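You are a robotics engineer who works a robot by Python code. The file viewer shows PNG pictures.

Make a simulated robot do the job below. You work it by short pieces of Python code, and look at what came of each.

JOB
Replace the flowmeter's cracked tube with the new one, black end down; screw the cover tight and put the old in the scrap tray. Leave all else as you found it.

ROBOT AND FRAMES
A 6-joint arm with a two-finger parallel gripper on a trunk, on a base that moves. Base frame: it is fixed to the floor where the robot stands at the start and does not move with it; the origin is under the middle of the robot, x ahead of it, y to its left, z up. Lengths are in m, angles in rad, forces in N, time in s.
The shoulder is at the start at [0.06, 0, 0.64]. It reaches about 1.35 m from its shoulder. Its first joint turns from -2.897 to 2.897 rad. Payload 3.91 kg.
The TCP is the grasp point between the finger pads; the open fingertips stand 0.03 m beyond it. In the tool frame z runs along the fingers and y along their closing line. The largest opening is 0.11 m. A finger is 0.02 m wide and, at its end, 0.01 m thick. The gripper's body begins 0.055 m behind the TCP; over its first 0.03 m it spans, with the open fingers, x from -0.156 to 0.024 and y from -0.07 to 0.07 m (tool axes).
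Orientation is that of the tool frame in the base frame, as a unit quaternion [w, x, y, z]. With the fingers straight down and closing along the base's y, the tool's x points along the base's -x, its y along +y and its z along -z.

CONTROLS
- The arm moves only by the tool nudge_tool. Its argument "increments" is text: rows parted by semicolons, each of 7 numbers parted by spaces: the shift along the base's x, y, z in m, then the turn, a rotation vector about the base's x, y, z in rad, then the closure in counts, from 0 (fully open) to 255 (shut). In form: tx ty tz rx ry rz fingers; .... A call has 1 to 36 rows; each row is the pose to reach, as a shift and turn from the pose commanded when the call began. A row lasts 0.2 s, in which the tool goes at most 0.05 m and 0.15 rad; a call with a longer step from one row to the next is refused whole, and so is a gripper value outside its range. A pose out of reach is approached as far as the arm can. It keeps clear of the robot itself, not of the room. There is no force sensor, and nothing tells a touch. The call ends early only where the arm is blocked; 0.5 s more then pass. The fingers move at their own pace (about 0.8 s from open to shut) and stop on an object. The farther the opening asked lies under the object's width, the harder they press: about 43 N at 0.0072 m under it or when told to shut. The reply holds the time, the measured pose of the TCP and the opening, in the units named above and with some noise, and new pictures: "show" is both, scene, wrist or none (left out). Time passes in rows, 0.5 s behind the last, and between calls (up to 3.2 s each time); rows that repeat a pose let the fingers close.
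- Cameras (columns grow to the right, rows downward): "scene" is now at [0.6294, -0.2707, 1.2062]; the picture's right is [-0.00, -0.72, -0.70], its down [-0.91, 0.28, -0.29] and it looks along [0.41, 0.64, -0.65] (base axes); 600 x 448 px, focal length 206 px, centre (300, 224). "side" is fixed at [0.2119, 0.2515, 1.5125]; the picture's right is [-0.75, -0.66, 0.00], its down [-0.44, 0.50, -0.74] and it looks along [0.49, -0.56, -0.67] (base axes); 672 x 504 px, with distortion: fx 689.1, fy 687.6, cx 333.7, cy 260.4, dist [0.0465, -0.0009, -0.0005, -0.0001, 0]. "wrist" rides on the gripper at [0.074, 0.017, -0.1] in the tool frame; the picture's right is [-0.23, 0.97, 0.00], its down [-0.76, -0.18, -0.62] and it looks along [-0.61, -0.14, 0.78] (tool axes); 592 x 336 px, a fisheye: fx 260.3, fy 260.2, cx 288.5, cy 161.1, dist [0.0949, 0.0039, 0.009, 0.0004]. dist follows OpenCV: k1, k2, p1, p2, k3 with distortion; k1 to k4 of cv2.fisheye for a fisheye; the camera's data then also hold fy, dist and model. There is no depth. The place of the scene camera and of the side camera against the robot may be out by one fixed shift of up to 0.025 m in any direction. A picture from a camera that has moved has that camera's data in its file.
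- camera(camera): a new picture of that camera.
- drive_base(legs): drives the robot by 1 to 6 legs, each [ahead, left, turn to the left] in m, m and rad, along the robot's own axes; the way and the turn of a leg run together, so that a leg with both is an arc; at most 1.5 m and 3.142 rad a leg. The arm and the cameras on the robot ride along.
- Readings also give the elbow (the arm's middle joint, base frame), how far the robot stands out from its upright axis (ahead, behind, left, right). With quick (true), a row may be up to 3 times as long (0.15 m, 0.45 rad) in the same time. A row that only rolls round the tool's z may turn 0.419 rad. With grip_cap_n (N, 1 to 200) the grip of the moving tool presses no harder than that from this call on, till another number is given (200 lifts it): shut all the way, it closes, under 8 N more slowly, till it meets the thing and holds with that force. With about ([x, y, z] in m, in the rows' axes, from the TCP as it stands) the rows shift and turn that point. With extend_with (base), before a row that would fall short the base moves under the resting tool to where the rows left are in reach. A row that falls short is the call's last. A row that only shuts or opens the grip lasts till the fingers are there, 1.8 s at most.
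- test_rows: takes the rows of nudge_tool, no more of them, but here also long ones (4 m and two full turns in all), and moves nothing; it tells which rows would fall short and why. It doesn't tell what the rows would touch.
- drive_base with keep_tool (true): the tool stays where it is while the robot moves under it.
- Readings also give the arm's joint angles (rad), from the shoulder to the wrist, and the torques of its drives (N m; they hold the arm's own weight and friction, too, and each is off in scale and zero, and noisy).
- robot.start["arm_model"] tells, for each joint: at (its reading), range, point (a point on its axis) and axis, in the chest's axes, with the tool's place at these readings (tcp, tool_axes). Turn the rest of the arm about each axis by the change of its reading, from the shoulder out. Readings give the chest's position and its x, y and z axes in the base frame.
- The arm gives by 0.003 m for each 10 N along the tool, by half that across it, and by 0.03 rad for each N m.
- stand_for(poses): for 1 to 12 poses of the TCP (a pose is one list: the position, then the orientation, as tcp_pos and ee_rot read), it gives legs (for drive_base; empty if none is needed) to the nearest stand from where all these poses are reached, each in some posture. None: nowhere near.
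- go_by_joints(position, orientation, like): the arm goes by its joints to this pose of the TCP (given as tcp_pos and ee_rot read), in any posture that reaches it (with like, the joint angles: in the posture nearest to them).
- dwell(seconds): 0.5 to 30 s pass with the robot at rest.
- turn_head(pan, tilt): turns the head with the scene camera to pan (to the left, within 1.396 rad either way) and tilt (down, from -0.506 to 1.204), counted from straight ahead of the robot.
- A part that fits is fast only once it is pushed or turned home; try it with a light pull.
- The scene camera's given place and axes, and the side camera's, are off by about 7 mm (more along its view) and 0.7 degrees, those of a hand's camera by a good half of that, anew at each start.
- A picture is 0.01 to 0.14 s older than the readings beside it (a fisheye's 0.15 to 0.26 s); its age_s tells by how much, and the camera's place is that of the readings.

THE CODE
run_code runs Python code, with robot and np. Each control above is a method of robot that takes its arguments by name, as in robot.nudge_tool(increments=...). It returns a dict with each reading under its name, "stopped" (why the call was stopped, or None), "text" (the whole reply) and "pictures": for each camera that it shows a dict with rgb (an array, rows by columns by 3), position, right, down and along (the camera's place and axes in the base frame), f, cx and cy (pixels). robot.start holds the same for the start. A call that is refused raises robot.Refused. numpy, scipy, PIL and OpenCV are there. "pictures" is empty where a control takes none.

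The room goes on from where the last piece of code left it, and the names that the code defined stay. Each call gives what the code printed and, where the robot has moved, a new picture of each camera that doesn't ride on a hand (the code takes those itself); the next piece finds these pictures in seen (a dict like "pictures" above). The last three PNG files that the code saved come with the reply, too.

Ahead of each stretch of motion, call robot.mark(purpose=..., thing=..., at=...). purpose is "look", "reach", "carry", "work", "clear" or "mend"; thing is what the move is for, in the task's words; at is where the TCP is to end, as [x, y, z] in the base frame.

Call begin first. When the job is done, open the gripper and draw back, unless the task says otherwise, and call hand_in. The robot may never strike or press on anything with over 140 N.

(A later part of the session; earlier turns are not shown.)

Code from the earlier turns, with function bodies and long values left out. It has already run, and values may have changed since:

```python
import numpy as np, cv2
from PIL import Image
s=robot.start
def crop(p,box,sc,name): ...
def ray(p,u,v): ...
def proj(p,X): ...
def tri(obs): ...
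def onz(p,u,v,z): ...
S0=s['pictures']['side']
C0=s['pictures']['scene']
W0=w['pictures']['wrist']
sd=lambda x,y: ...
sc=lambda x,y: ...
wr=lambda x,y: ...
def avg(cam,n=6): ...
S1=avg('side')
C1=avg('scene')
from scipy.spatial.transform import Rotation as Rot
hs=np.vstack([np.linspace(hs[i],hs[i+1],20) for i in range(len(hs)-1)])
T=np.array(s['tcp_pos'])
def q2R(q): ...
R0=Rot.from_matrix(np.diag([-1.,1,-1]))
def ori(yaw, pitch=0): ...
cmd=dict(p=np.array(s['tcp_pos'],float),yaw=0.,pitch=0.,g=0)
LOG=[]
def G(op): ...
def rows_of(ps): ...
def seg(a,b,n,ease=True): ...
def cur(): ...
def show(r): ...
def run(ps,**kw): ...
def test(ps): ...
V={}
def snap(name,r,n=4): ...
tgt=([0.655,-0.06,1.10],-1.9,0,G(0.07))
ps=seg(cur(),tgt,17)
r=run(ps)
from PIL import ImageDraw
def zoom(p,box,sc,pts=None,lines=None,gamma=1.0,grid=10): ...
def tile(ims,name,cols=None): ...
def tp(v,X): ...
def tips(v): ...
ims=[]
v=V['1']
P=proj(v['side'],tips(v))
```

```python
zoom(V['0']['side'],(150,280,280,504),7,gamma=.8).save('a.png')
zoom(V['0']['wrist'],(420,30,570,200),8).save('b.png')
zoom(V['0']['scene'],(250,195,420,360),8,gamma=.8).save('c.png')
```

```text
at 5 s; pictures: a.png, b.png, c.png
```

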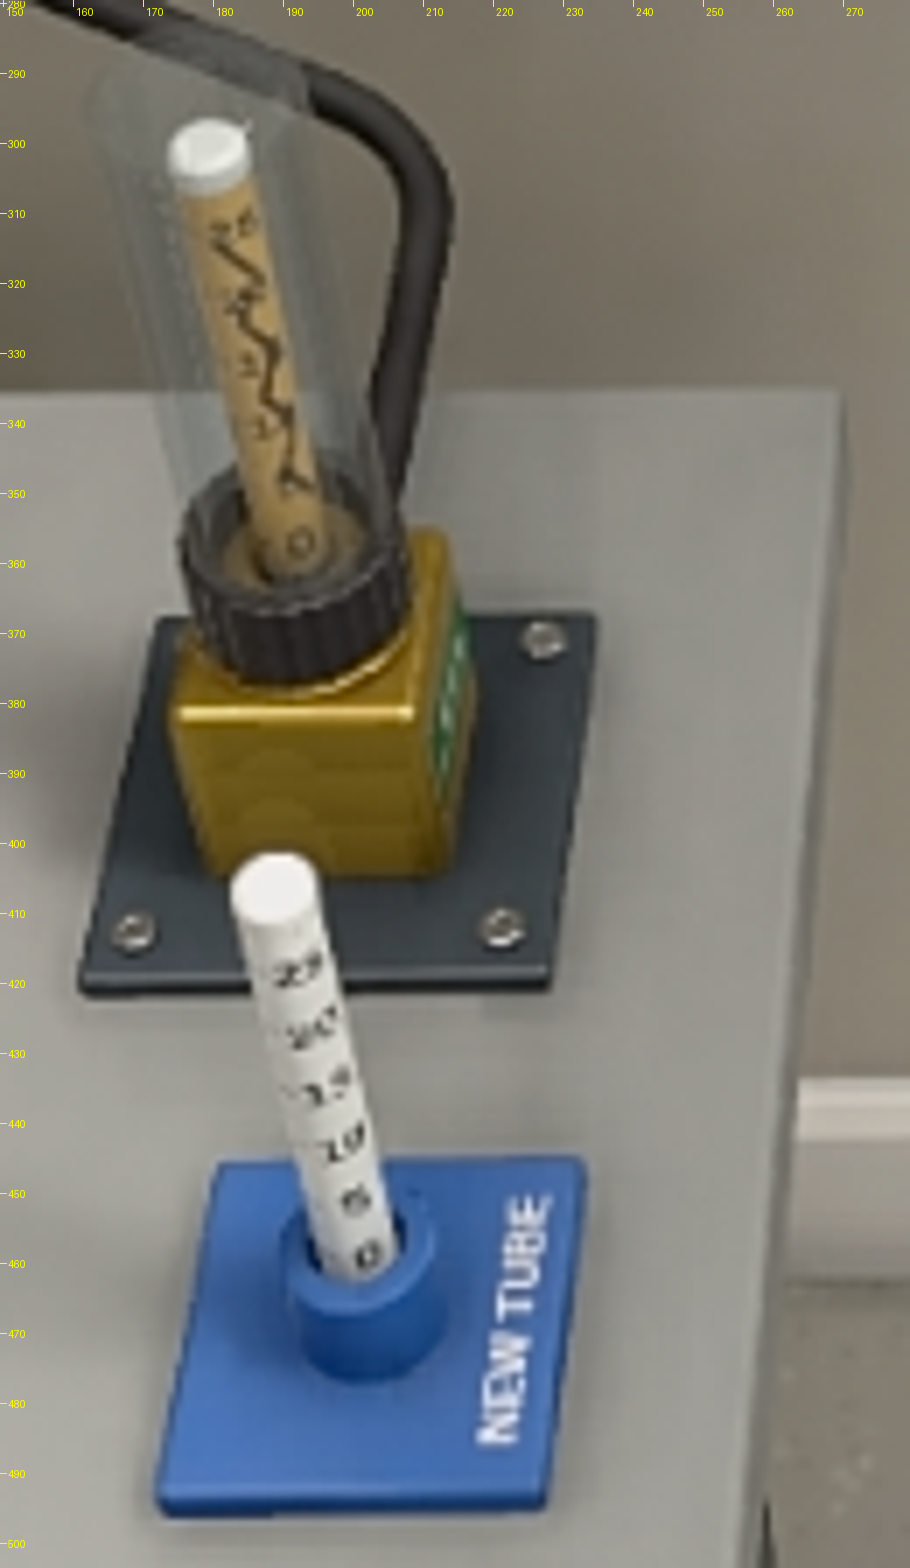

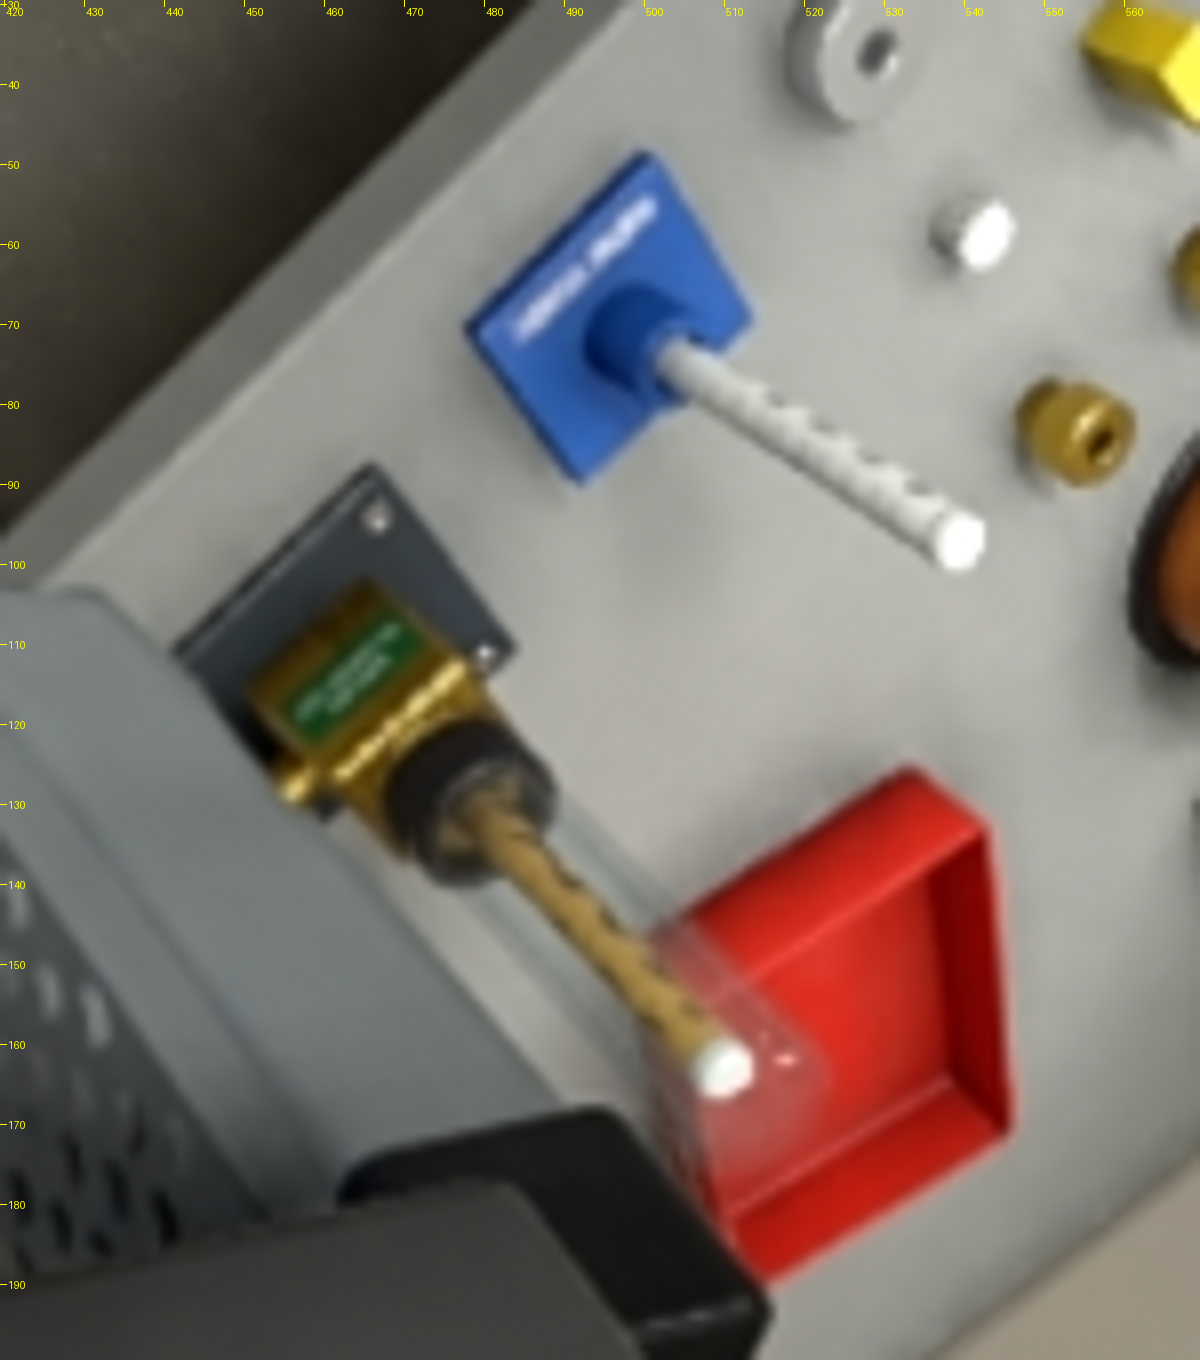

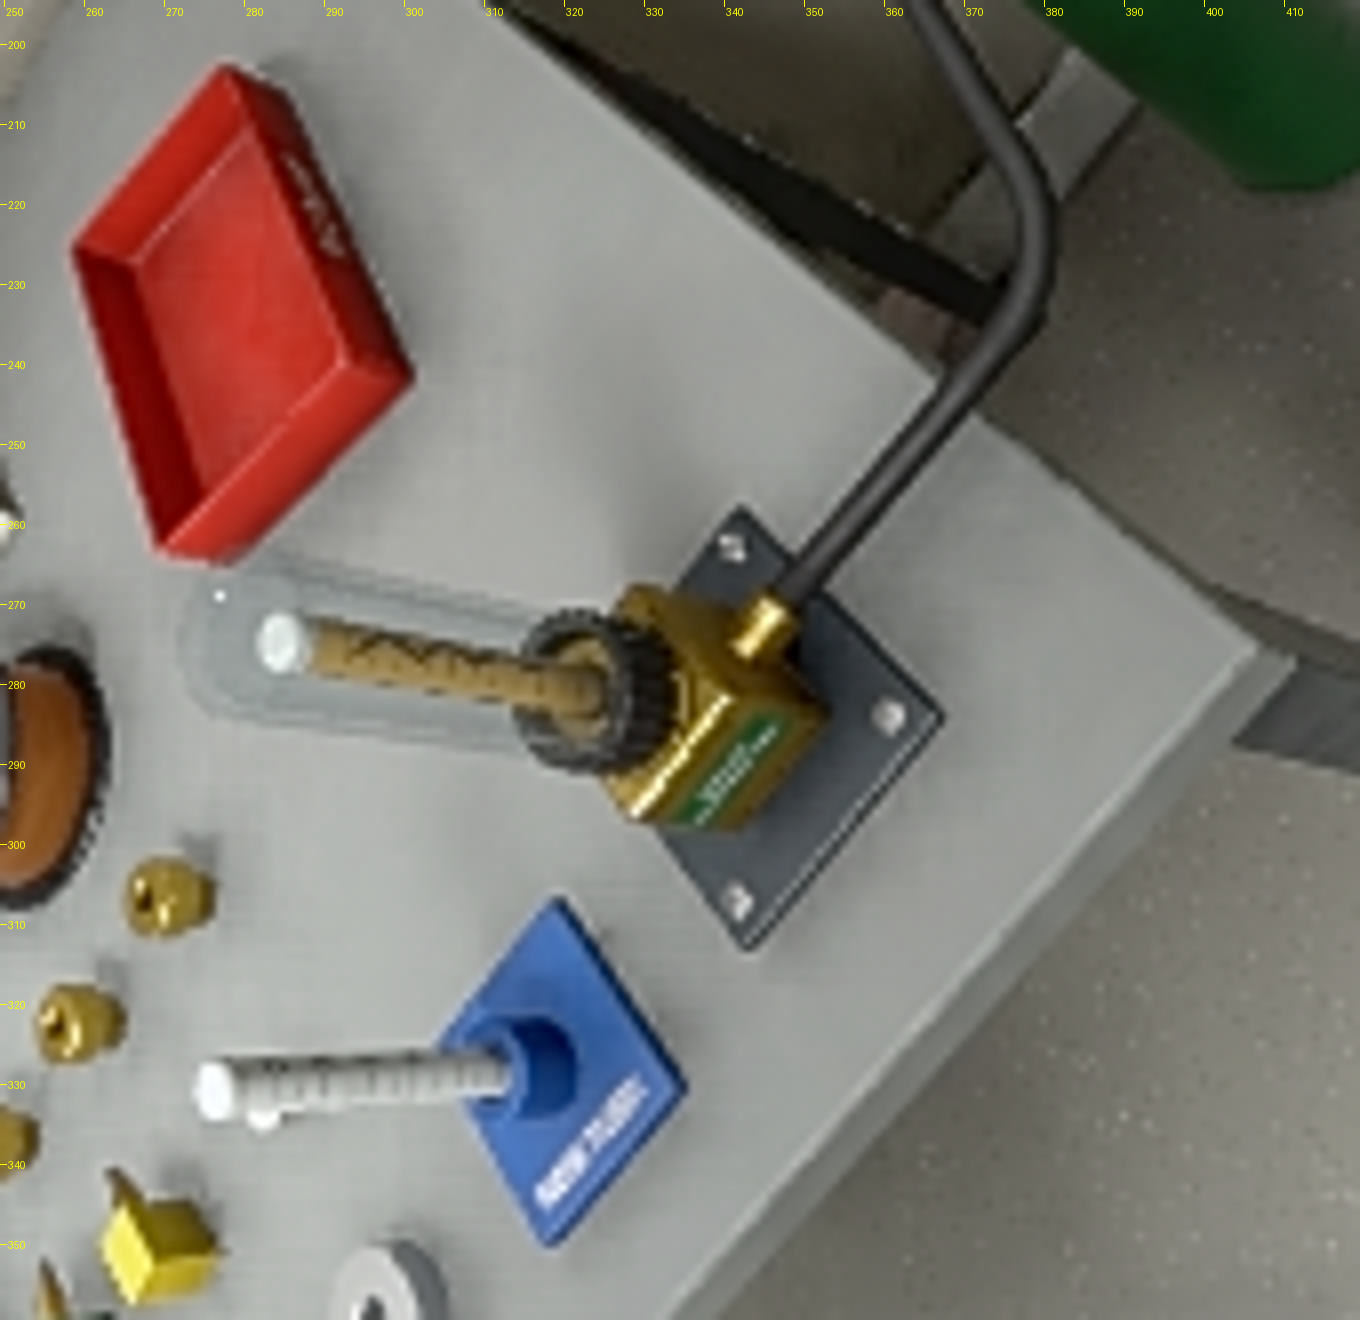

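```python
from scipy.optimize import least_squares
OBS=[]
def add(view,cam,box,sc,d,sig=0.6):
    for k,(x,y) in d.items(): OBS.append((view,cam,k,box[0]+x/sc-.5,box[1]+y/sc-.5,sig))
add('0','side',(150,280),7,dict(oldtop=(209,148),newtop=(275,882),sA=(501,927),sB=(544,639),sC=(132,931),pA=(552,974),pB=(597,612),pC=(78,978),pD=(157,617),bA=(549,1492),bB=(586,1155),bD=(218,1161),bC=(156,1497),tc=(840,389)))
add('0','wrist',(420,30),8,dict(oldtop=(724,1070),newtop=(960,542),sA=(377,517),sC=(484,655),pA=(374,467),pC=(518,648),bA=(650,152),bB=(472,330),bD=(582,488),bC=(755,319),tFL=(988,828),tBL=(1016,1130),nut1=(1102,440),washer=(877,55)))
add('0','scene',(250,195),8,dict(oldtop=(282,642),newtop=(213,1092),sA=(737,902),sB=(888,716),pA=(745,948),pB=(940,714),pD=(739,506),bA=(547,1247),bB=(683,1086),bD=(555,897),tc=(1256,648),tFL=(158,550),tBL=(70,248),nut1=(143,900),washer=(373,1310)))
add('1','wrist',(170,0),7,dict(oldtop=(938,85),sA=(680,93),sB=(992,188),pA=(627,119),pB=(1024,239),bA=(133,60),bB=(436,128),tc=(1221,499)))
FOBS=[('0','wrist',1,-1,179.5,125.7),('0','wrist',-1,-1,193.5,151.7),('0','wrist',1,1,380.7,81.9),('0','wrist',-1,1,381.7,115),
('1','wrist',1,-1,210.7,117.7),('1','wrist',-1,-1,223.5,145.4),('1','wrist',1,1,342.1,89.2),('1','wrist',-1,1,345.3,120.9),
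('0','side',1,-1,567.8,126.9),('0','side',-1,-1,551.1,120.8),('1','side',1,1,190.5,224.5),('1','side',-1,1,208,218.9)]
def camM(p): return np.array([p['right'],p['down'],p['along']]).T
def corr(p,c):
    M=camM(p);U,_,Vt=np.linalg.svd(M);M=U@Vt
    q=dict(p);q['position']=np.array(p['position'])+M@c[:3];M=M@Rot.from_rotvec(c[3:]).as_matrix()
    q['right'],q['down'],q['along']=M.T;return q
def shiftcam(p,T,e):
    q=dict(p);Rr=Rot.from_rotvec(e[3:]);q['position']=T+e[:3]+Rr.apply(p['position']-T)
    for k in('right','down','along'): q[k]=Rr.apply(np.array(p[k]))
    return q
CAL={};PT={};VE={}
def cam(view,c,CALx=None,VEx=None):
    CALx=CALx or CAL;VEx=VEx or VE;v=V[view];p=corr(v[c],CALx[c])
    if c!='side' and view in VEx: p=shiftcam(p,np.array(v['r']['tcp_pos']),VEx[view])
    return p
def BA(verbose=True):
    names=sorted({o[2] for o in OBS});views=sorted({o[0] for o in OBS}|{o[0] for o in FOBS})
    names=[n for n in names if sum(o[2]==n for o in OBS)>1]
    X0=[tri([(V[o[0]][o[1]],o[3],o[4]) for o in OBS if o[2]==n])[0] for n in names]
    x0=np.r_[np.zeros(18+3+6*len(views)),np.ravel(X0)]
    def un(x):
        C={c:x[6*i:6*i+6] for i,c in enumerate(('wrist','side','scene'))};F=x[18:21]
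        E={vv:x[21+6*i:27+6*i] for i,vv in enumerate(views)}
        return C,F,E,dict(zip(names,x[21+6*len(views):].reshape(-1,3)))
    def res(x,det=False):
        C,F,E,P=un(x);cs={};out=[];D=[]
        def gc(a,b):
            if (a,b) not in cs: cs[a,b]=cam(a,b,C,E)
            return cs[a,b]
        for vv,c,n,u,w_,sg in OBS:
            if n in P: e=proj(gc(vv,c),P[n])-[u,w_];out+=list(e/sg);D.append((vv,c,n,e))
        for vv,c,sx,sy,u,w_ in FOBS:
            v=V[vv];T=np.array(v['r']['tcp_pos']);X=tp(v,[sx*(.01+F[0]),sy*(v['r']['opening']/2+F[1]),.03+F[2]])
            X=T+E[vv][:3]+Rot.from_rotvec(E[vv][3:]).apply(X-T)
            e=proj(gc(vv,c),X)-[u,w_];out+=list(e/.6);D.append((vv,c,(sx,sy),e))
        out+=list(C['wrist']/[.004,.004,.007,.006,.006,.006])+list(C['side']/[.015,.015,.018,.01,.01,.01])+list(C['scene']/[.015,.015,.018,.01,.01,.01])+list(F/[.0005,.0005,.001])
        for e in E.values(): out+=list(e/[.0005,.0005,.0005,.002,.002,.002])
        return D if det else np.array(out)
    so=least_squares(res,x0,x_scale=0.01,loss='soft_l1',f_scale=2)
    C,F,E,P=un(so.x);CAL.update(C);VE.update(E);PT.update(P)
    cov=np.linalg.inv(so.jac.T@so.jac);sdv=un(np.sqrt(np.diag(cov)))
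    print('rms',np.sqrt(np.mean(so.fun**2)),'F',F)
    for c in C: print(c,C[c],sdv[0][c])
    if verbose:
        for n in P: print(n,P[n],sdv[3][n])
    print([(a,b,n,e.round(1)) for a,b,n,e in res(so.x,True) if np.linalg.norm(e)>1.2])
BA()
```

```text
rms 0.864596732928826 F [-0.0004  0.0003 -0.0002]
wrist [ 0.0051  0.0001  0.01   -0.0035  0.0058  0.0027] [0.0005 0.0008 0.0015 0.0032 0.0025 0.0023]
side [-0.0094 -0.0054  0.007  -0.0016  0.0007  0.0074] [0.0037 0.0045 0.0023 0.0062 0.0047 0.0022]
scene [ 0.0078 -0.0077 -0.0006 -0.0091 -0.0049 -0.0084] [0.0026 0.0026 0.003  0.0068 0.0053 0.0047]
bA [0.5662 0.0377 0.8269] [0.001  0.0012 0.0021]
bB [ 0.6057 -0.0067  0.8267] [0.0009 0.0011 0.0022]
bC [0.6108 0.0774 0.8278] [0.0013 0.0013 0.0025]
bD [0.6501 0.0332 0.8274] [0.0011 0.0012 0.0024]
newtop [0.6077 0.0352 0.9425] [0.001  0.001  0.0017]
nut1 [0.6508 0.1966 0.842 ] [0.0024 0.0059 0.0049]
oldtop [ 0.6921 -0.0303  0.9852] [0.0008 0.0008 0.0016]
pA [ 0.637  -0.0269  0.8255] [0.0009 0.0011 0.0023]
pB [ 0.689  -0.0859  0.8247] [0.001  0.001  0.0027]
pC [0.696  0.0254 0.8262] [0.0015 0.0013 0.0027]
pD [ 0.7488 -0.0335  0.8241] [0.0016 0.0014 0.003 ]
sA [ 0.6484 -0.0271  0.8287] [0.0009 0.001  0.0023]
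sB [ 0.689  -0.0737  0.8283] [0.001  0.001  0.0027]
sC [0.6956 0.0139 0.8276] [0.0015 0.0013 0.0027]
tBL [0.9086 0.2749 0.8463] [0.0097 0.0127 0.0088]
tFL [0.7658 0.1908 0.8519] [0.0043 0.0072 0.0059]
tc [ 0.6984 -0.157   0.8178] [0.0011 0.0012 0.003 ]
washer [0.5464 0.0956 0.8324] [0.0013 0.0035 0.0038]
[('0', 'wrist', (1, -1), array([-1.5, -0.8])), ('0', 'wrist', (-1, -1), array([-1.3, -0.5])), ('0', 'wrist', (1, 1), array([-2.9, -0.8])), ('0', 'wrist', (-1, 1), array([-2.4, -1.5])), ('1', 'wrist', (1, -1), array([1.4, 0.6])), ('1', 'wrist', (-1, -1), array([1.2, 0.9])), ('1', 'wrist', (1, 1), array([1.4, 0.7])), ('1', 'wrist', (-1, 1), array([2.1, 1.1]))]
at 5 s; pictures: none, as the robot has not moved
```

```python
for n,v in V.items():
    R=q2R(v['r']['ee_rot']);T=np.array(v['r']['tcp_pos'])
    Rc=ori(v['cmd'][1],v['cmd'][2])
    for c in('wrist','scene'):
        print(n,c,R.inv().apply(v[c]['position']-T),(R.inv()*Rot.from_matrix(camM(v[c]))).as_rotvec(),'| cmd',Rc.inv().apply(v[c]['position']-v['cmd'][0]),(Rc.inv()*Rot.from_matrix(camM(v[c]))).as_rotvec())
print(VE)
ax=np.mean([PT[k][:2] for k in('pA','pB','pC','pD')],0);print('plate centre',ax,(PT['sB']+PT['sC'])/2,'stand',np.mean([PT[k] for k in('bA','bB','bC','bD')],0))
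def circ(c,z,r,n=40): t=np.linspace(0,2*np.pi,n);return np.c_[c[0]+r*np.cos(t),c[1]+r*np.sin(t),np.full(n,z)]
AX=np.array([0.6923,-0.0302])
ims=[]
for vv,c,b,k in(('0','side',(150,275,230,395),9),('0','scene',(265,255,345,305),9)):
    p=cam(vv,c)
    L=[proj(p,circ(AX,z,r)) for z,r in((0.9852,.006),(0.992,.0165),(0.895,.019),(0.877,.019))]
    ims.append(zoom(p,b,k,proj(p,[[*AX,z] for z in(1.0,1.01)]),L,gamma=.7))
tile(ims,'a.png')
```

```text
0 wrist [ 0.073   0.0175 -0.1005] [-0.48   -0.6033  1.7247] | cmd [ 0.0728  0.0175 -0.1006] [-0.4782 -0.6019  1.725 ]
0 scene [-0.1584  0.0717 -0.0566] [-0.2769 -0.8874 -1.3052] | cmd [-0.1585  0.0717 -0.0563] [-0.2781 -0.8857 -1.3048]
1 wrist [ 0.0737  0.0159 -0.0994] [-0.4785 -0.603   1.7229] | cmd [ 0.0751  0.016  -0.1004] [-0.4799 -0.6069  1.7206]
1 scene [-0.1577  0.0704 -0.0565] [-0.2785 -0.8872 -1.3063] | cmd [-0.1564  0.0706 -0.0581] [-0.2751 -0.8883 -1.309 ]
{'0': array([-0.    ,  0.    ,  0.0002,  0.001 , -0.0002,  0.0004]), '1': array([ 0.    , -0.    , -0.0002, -0.0004, -0.0003,  0.0001])}
plate centre [ 0.6927 -0.0303] [ 0.6923 -0.0299  0.8279] stand [0.6082 0.0354 0.8272]
at 5 s; pictures: a.png
```

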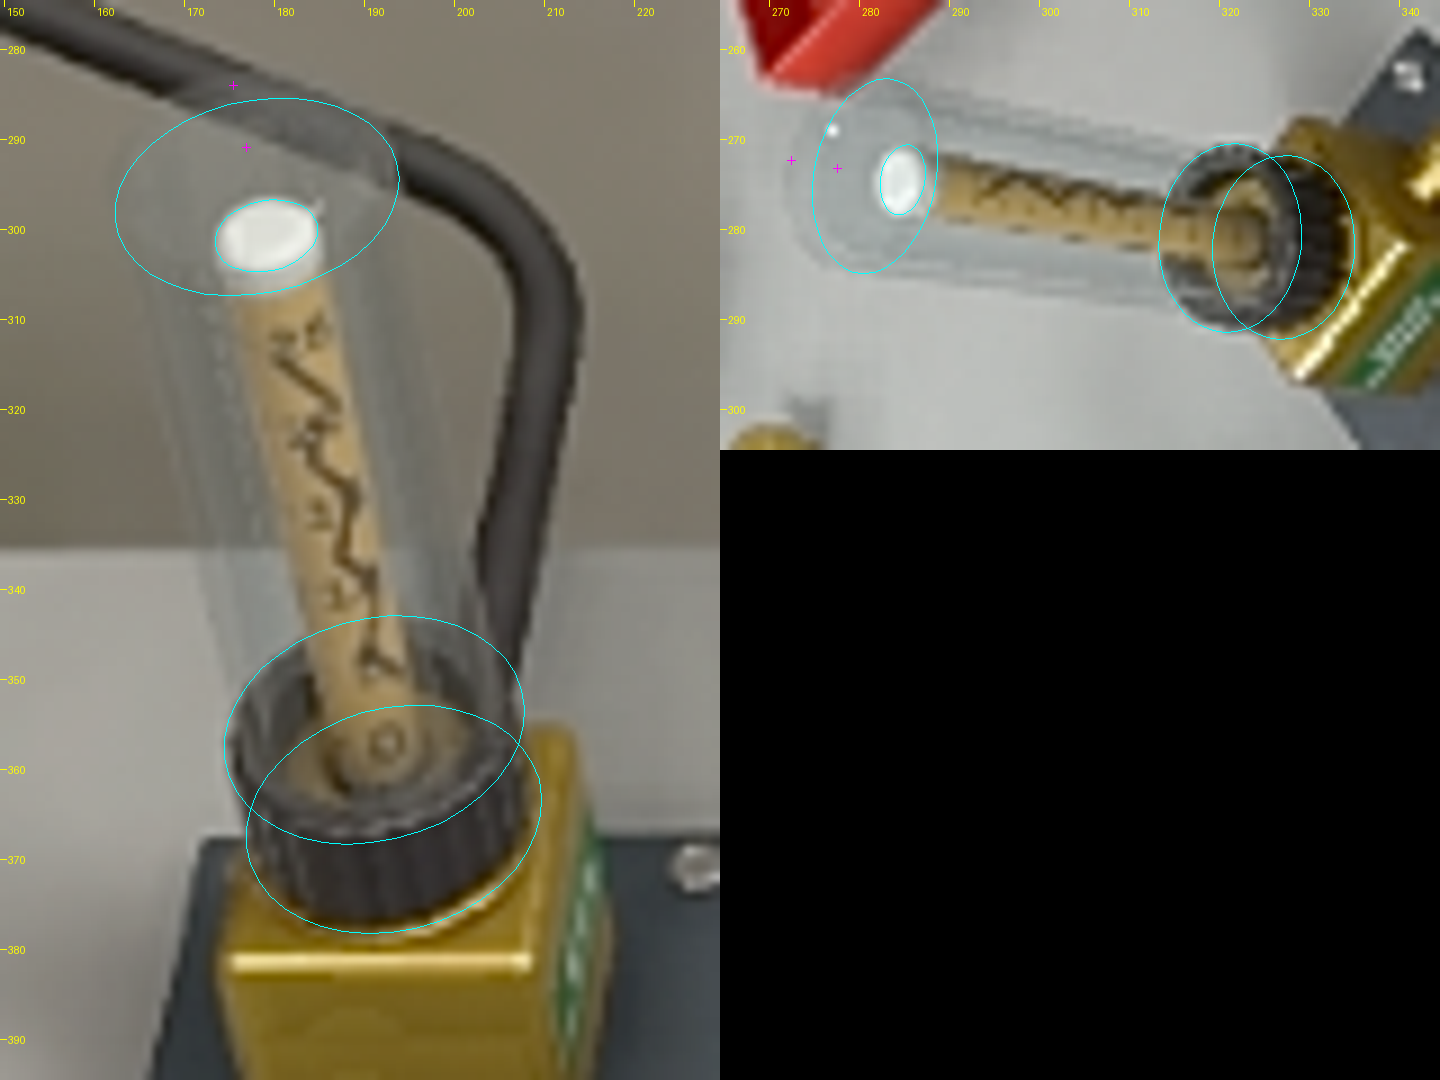

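```python
def ortho(M): U,_,Vt=np.linalg.svd(M);return U@Vt
EXT=[]
def addext(r,p):
    R=q2R(r['ee_rot']);EXT.append((R.inv().apply(p['position']-np.array(r['tcp_pos'])),R.inv()*Rot.from_matrix(ortho(camM(p)))))
def toolpose(p):
    e=np.mean([a for a,b in EXT],0);Re=Rot.concatenate([b for a,b in EXT]).mean()
    R=Rot.from_matrix(ortho(camM(p)))*Re.inv();return p['position']-R.apply(e),R
for v in V.values(): addext(v['r'],v['wrist'])
def tp(v,X):
    T,R=toolpose(v['wrist']);return T+R.apply(X)
_snap=snap
def snap(name,r,n=4):
    v=_snap(name,r,n);addext(r,v['wrist']);T,R=toolpose(v['wrist'])
    print(name,'tool',T,'minus cmd',T-cmd['p'],'rot',(R*ori(cmd['yaw'],cmd['pitch']).inv()).as_rotvec());return v
def spline(keys,n,ease=True):
    # smooth path through keys (p,yaw,pitch,g), timed by the slower of shift and turn
    from scipy.interpolate import PchipInterpolator
    A=np.array([[*k[0],k[1],k[2],k[3]] for k in keys],float)
    d=np.maximum(np.linalg.norm(np.diff(A[:,:3],axis=0),axis=1)/.04,np.linalg.norm(np.diff(A[:,3:5],axis=0),axis=1)/.13)+1e-3
    t=np.r_[0,np.cumsum(d)];t/=t[-1];f=PchipInterpolator(t,A,axis=0)
    u=np.arange(1,n+1)/n
    if ease: u=.7*u+.3*(3*u*u-2*u**3)
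    return [(a[:3],a[3],a[4],a[5]) for a in f(u)]
ps=spline([cur(),([.685,-.036,1.065],-2.5,0,G(.062)),([*AX,1.03],-2.85,0,G(.058))],9)
ps+=seg(ps[-1],([*AX,.966],-2.95,0,G(.05)),4)
test(ps+seg(ps[-1],([*AX,.97],2.85,0,G(.05)),12))
r=run(ps)
v=snap('2',r)
p=cam('2','wrist')
zoom(p,(150,0,450,240),4,None,[proj(p,circ(AX,z,r_)) for z,r_ in((0.9852,.006),(0.895,.0185))],gamma=.8,grid=20).save('a.png')
```

```text
every row is in reach
t 8.2 tcp [0.6914, -0.0287, 0.9674] cmd [ 0.6923 -0.0302  0.966 ] open 0.0505 stopped None
 rot err [0.0018 0.0022 0.0028] J [0.045, 0.059, 0.0, 1.695, 0.002, 1.386, 2.901] tq [0.62, -26.2, -0.52, -26.68, -0.21, 0.0, 0.16]
2 tool [ 0.6913 -0.0277  0.9667] minus cmd [-0.001   0.0025  0.0007] rot [0.0014 0.0008 0.0032]
at 8 s; pictures: scene, side, a.png
```

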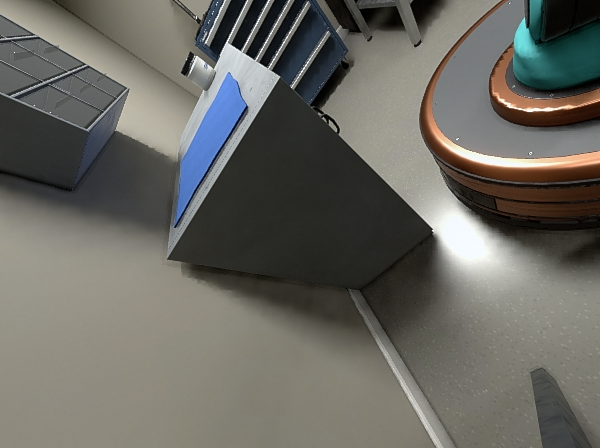

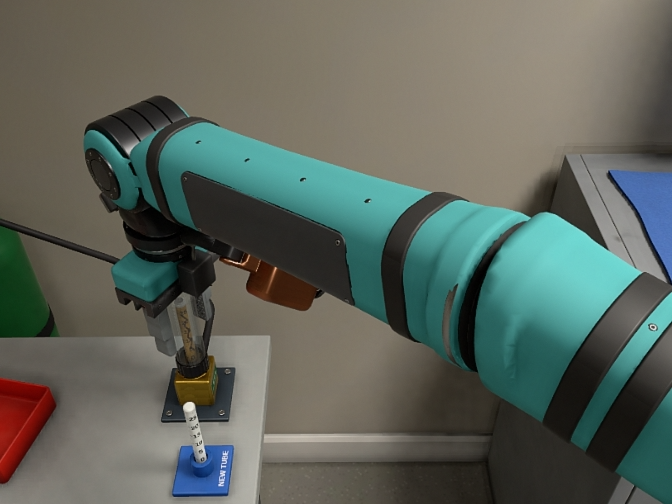

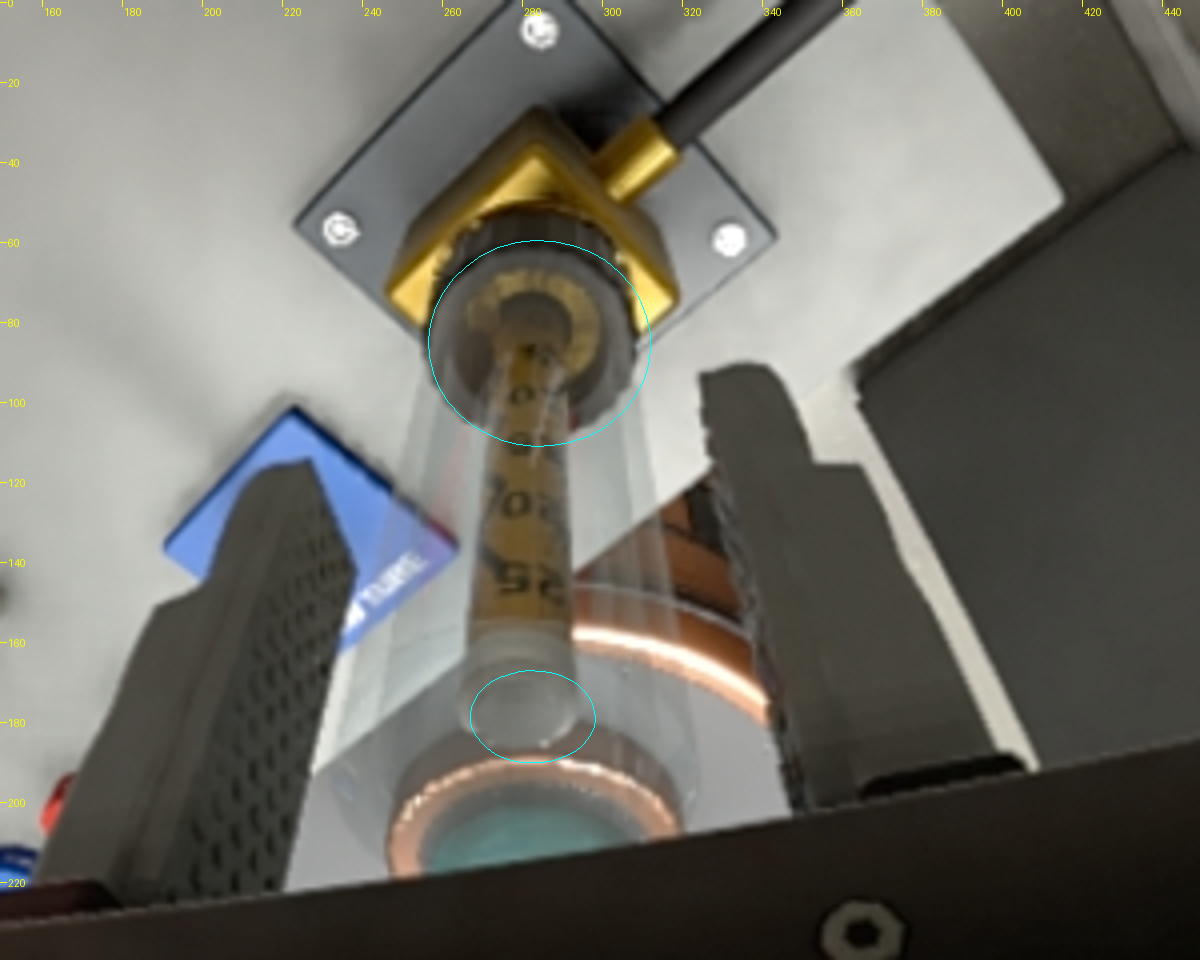

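```python
add('2','wrist',(150,0),4,dict(sD=(539,31),sC=(340,229),sB=(730,240),pC=(294,226),pB=(777,238),tc=(1064,201),bD=(293,408),bC=(163,548),bB=(460,548)))
add('2','wrist',(150,0),4,dict(oldtop=(518,707)),1.5)
add('0','scene',(250,195),8,dict(sD=(731,547)))
FOBS+=[('2','wrist',1,-1,150+311/4-.5,459/4-.5),('2','wrist',-1,-1,150+357/4-.5,571/4-.5),('2','wrist',1,1,150+699/4-.5,373/4-.5)]
BA()
print(VE)
print('axis',np.mean([PT[k][:2] for k in('pA','pB','pC','pD')],0),np.mean([PT[k][:2] for k in('sA','sB','sC','sD')],0))
for a,b in EXT: print(a,b.as_rotvec())
p=cam('2','side')
T,R=toolpose(V['2']['wrist'])
zoom(p,(110,270,240,400),8,proj(p,tips(V['2'])),gamma=.7).save('a.png')
```

```text
rms 0.4541577022541227 F [-0.0004  0.0008 -0.0001]
wrist [ 0.0056  0.0004  0.0087 -0.0033  0.0047  0.0014] [0.0003 0.0007 0.0012 0.0026 0.002  0.0018]
side [-0.009  -0.0064  0.0054 -0.0034 -0.0005  0.0052] [0.0033 0.0039 0.0017 0.0051 0.0041 0.0019]
scene [ 0.007  -0.0083  0.0004 -0.0112 -0.0044 -0.0092] [0.0025 0.0025 0.0026 0.0065 0.0051 0.0046]
bA [0.566  0.0386 0.8258] [0.0008 0.0008 0.0017]
bB [ 0.6059 -0.0056  0.8249] [0.0007 0.0007 0.0017]
bC [0.611  0.0781 0.8257] [0.0008 0.0008 0.0017]
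bD [0.6505 0.0337 0.8253] [0.0007 0.0008 0.0018]
newtop [0.6078 0.036  0.9416] [0.0008 0.0008 0.0015]
nut1 [0.6507 0.1972 0.8407] [0.0022 0.0056 0.0047]
oldtop [ 0.6925 -0.0296  0.9844] [0.0006 0.0005 0.0013]
pA [ 0.6371 -0.0261  0.8241] [0.0008 0.0007 0.0019]
pB [ 0.6892 -0.0849  0.8235] [0.0007 0.0007 0.0021]
pC [0.6964 0.0261 0.8244] [0.0007 0.0008 0.0019]
pD [ 0.7492 -0.0326  0.8226] [0.0013 0.001  0.0025]
sA [ 0.6486 -0.0263  0.8272] [0.0008 0.0007 0.0019]
sB [ 0.6895 -0.073   0.8267] [0.0007 0.0006 0.002 ]
sC [0.6955 0.0149 0.8264] [0.0007 0.0008 0.0019]
sD [ 0.7363 -0.0317  0.8272] [0.0008 0.0007 0.003 ]
tBL [0.9076 0.2739 0.8458] [0.009  0.0119 0.0082]
tFL [0.7656 0.191  0.8509] [0.004  0.0068 0.0055]
tc [ 0.6987 -0.1565  0.8168] [0.0007 0.0009 0.0022]
washer [0.5462 0.0966 0.8309] [0.0012 0.0033 0.0036]
[]
{'0': array([-0.0001, -0.0001,  0.    ,  0.0001,  0.0001, -0.0002]), '1': array([ 0.0001,  0.0003, -0.0003,  0.0001, -0.0006,  0.0004]), '2': array([-0.    , -0.0002,  0.0003,  0.    ,  0.0005,  0.0003])}
axis [ 0.693  -0.0294] [ 0.6925 -0.029 ]
[ 0.073   0.0175 -0.1005] [-0.48   -0.6033  1.7247]
[ 0.0737  0.0159 -0.0994] [-0.4785 -0.603   1.7229]
[ 0.0734  0.015  -0.099 ] [-0.4784 -0.6007  1.7239]
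at 8 s; pictures: a.png
```

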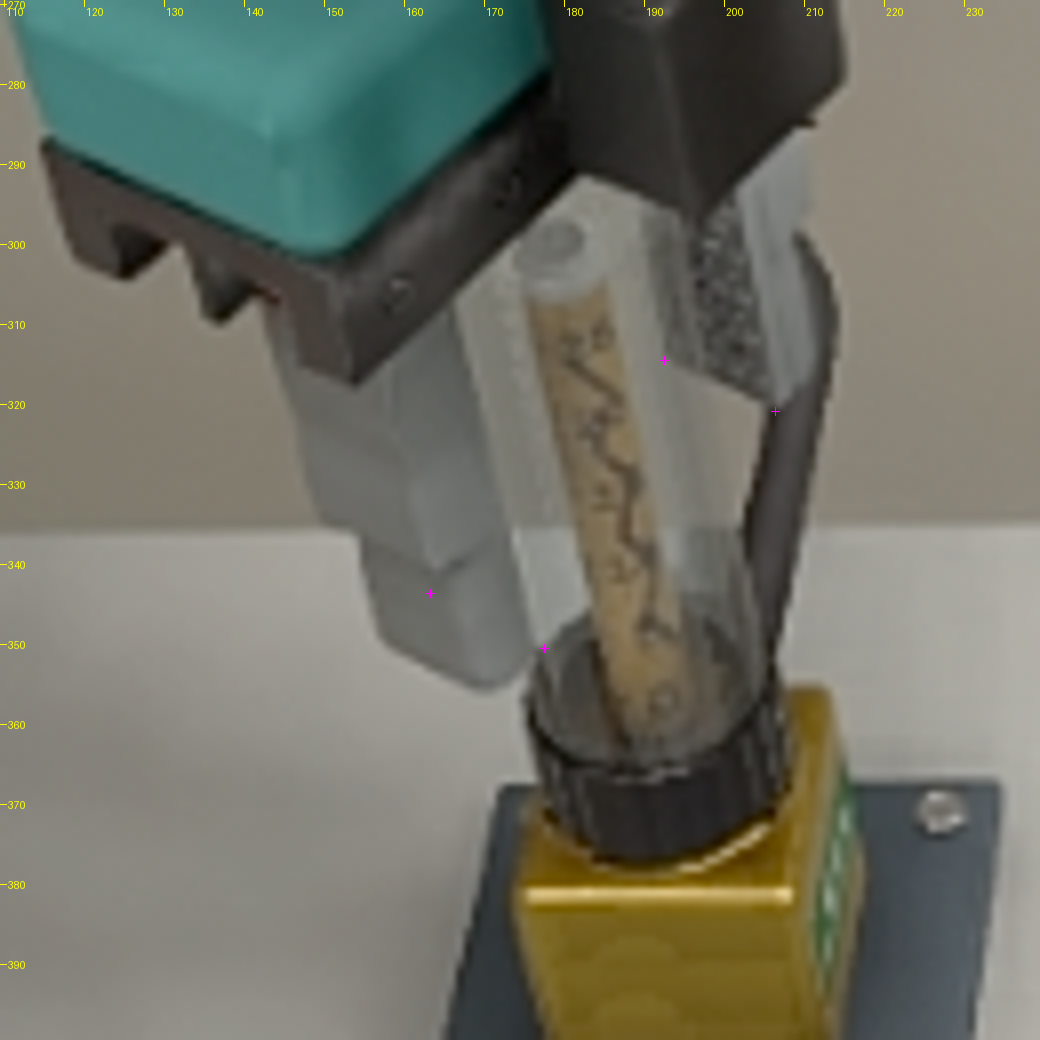

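```python
AX=np.array([0.6926,-0.0293])
c=cmd['p']+[0.0012,-0.0016,0]
r=run([(c,-2.95,0,G(.042)),(c,-2.95,0,G(.022)),(c,-2.95,0,G(.022))])
v=snap('3',r)
robot.mark(purpose='work',thing='flowmeter cover (unscrew)',at=[*AX,0.967])
ps=seg(cur(),(c,2.85,0,G(.022)),20)
print(np.diff([q[1] for q in ps]).max())
r=run(ps)
v=snap('4',r)
ims=[]
for n in '34':
    p=cam(n,'wrist');ims.append(zoom(p,(200,0,370,230),4,None,[proj(p,circ(AX,z,r_)) for z,r_ in((0.9844,.006),(0.894,.0185))],gamma=.8,grid=20))
tile(ims,'a.png')
tile([zoom(V[n]['side'],(160,320,230,400),9,gamma=.7) for n in '34'],'b.png')
```

```text
t 9.0 tcp [0.6912, -0.0308, 0.9667] cmd [ 0.6935 -0.0318  0.966 ] open 0.0322 stopped None
 rot err [0.0018 0.0022 0.0008] J [0.049, 0.063, 0.0, 1.693, 0.002, 1.386, 2.899] tq [0.56, -24.31, -0.52, -27.95, 0.05, -0.57, 0.02]
3 tool [ 0.692  -0.0312  0.9668] minus cmd [-0.0015  0.0006  0.0008] rot [0.0021 0.0023 0.0022]
0.3617750000000004
t 13.6 tcp [0.692, -0.0293, 0.9672] cmd [ 0.6935 -0.0318  0.966 ] open 0.0322 stopped None
 rot err [ 0.0026  0.0037 -0.0015] J [0.049, 0.063, 0.0, 1.691, 0.003, 1.388, -2.899] tq [1.86, -22.87, -0.51, -25.75, -0.51, -0.56, 0.1]
4 tool [ 0.6917 -0.0294  0.9673] minus cmd [-0.0018  0.0024  0.0013] rot [ 0.0031  0.0017 -0.001 ]
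at 14 s; pictures: scene, side, a.png, b.png
```

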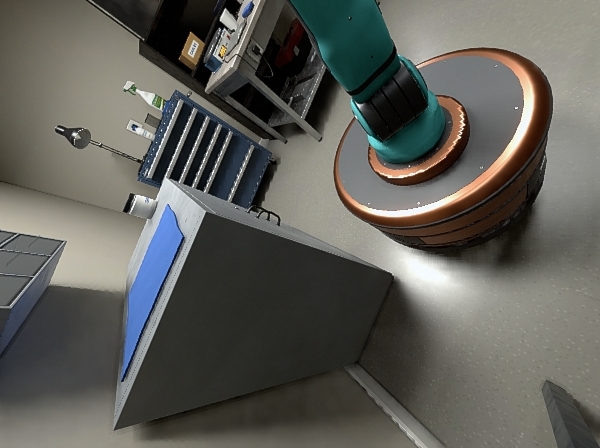

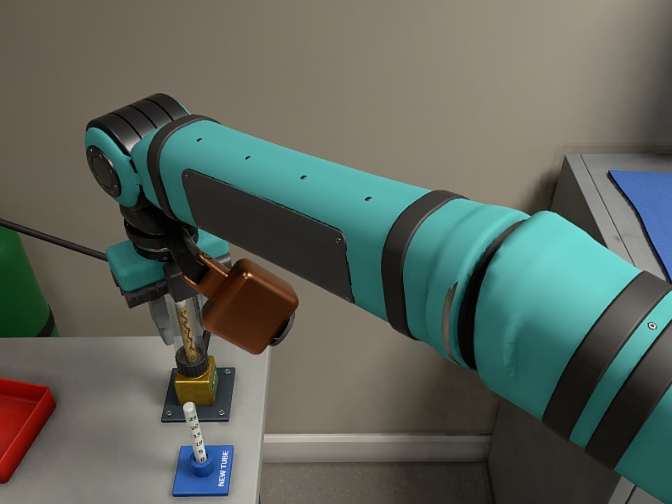

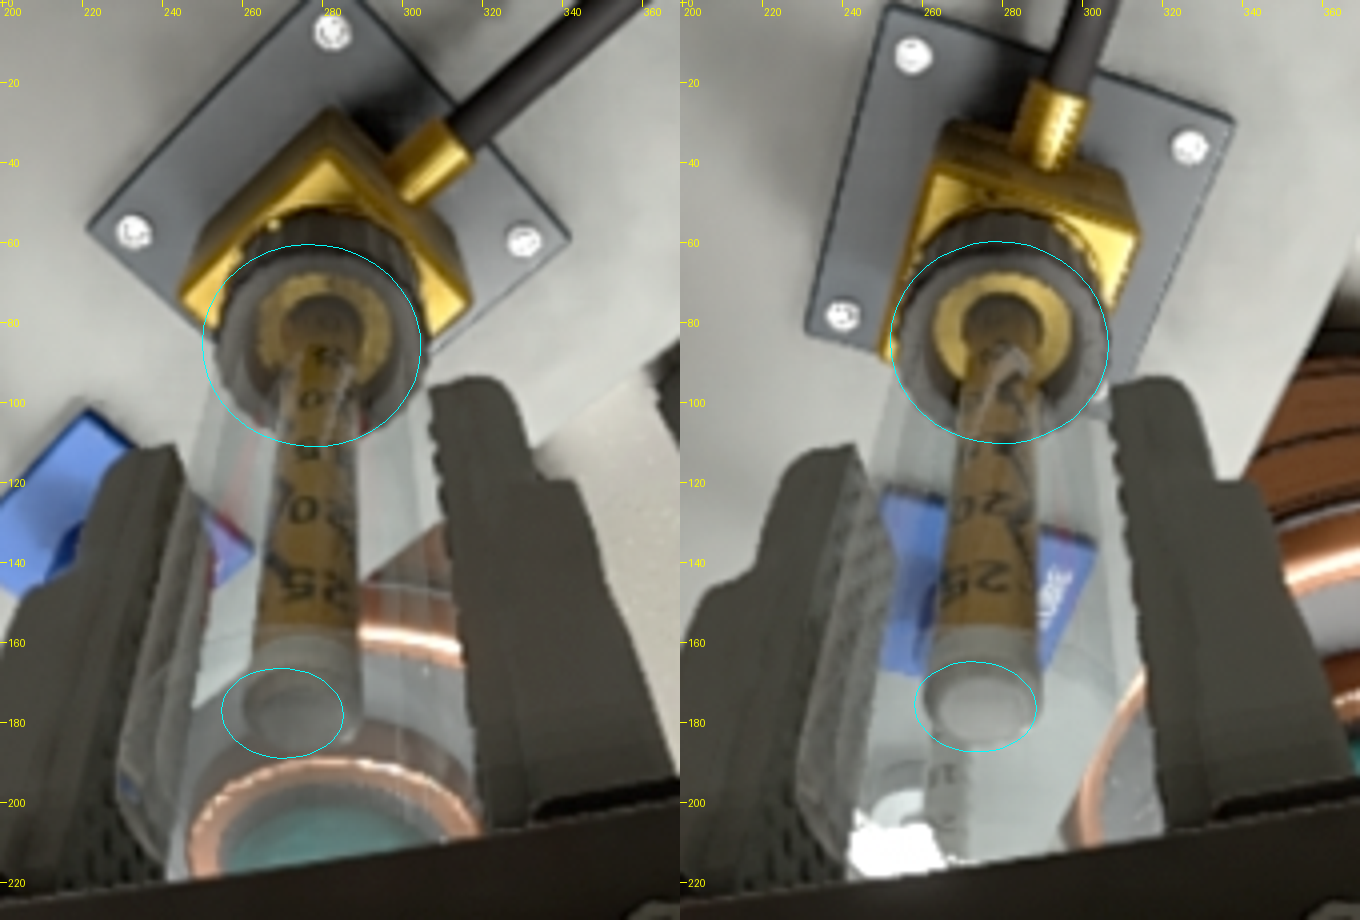

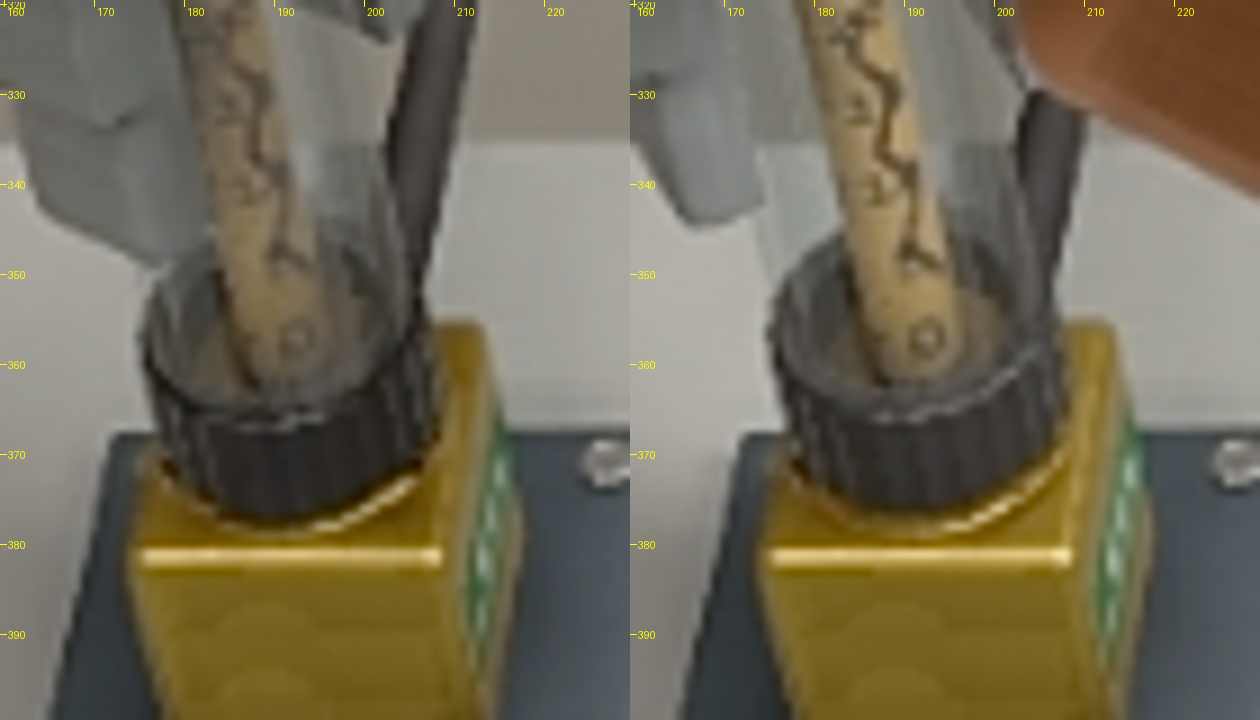

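```python
robot.mark(purpose='carry',thing='flowmeter cover (lift off)',at=[*AX,1.095])
c=cmd['p']
r=run(seg(cur(),(c+[0,0,.006],2.85,0,G(.022)),2))
v=snap('5',r)
ims=[]
for n in '45':
    p=cam(n,'wrist');ims.append(zoom(p,(200,0,370,230),4,None,gamma=.8,grid=20))
tile(ims,'a.png')
tile([zoom(V[n]['side'],(160,320,230,400),9,gamma=.7) for n in '45'],'b.png')
```

```text
t 14.3 tcp [0.692, -0.0293, 0.9673] cmd [ 0.6935 -0.0318  0.972 ] open 0.0322 stopped None
 rot err [0.0026 0.0037 0.0004] J [0.049, 0.061, 0.0, 1.691, 0.002, 1.389, -2.901] tq [0.86, -29.94, -0.62, -36.02, -0.09, -0.86, 0.05]
5 tool [ 0.6917 -0.0294  0.9673] minus cmd [-0.0018  0.0024 -0.0047] rot [0.0026 0.0024 0.0002]
at 14 s; pictures: scene, side, a.png, b.png
```

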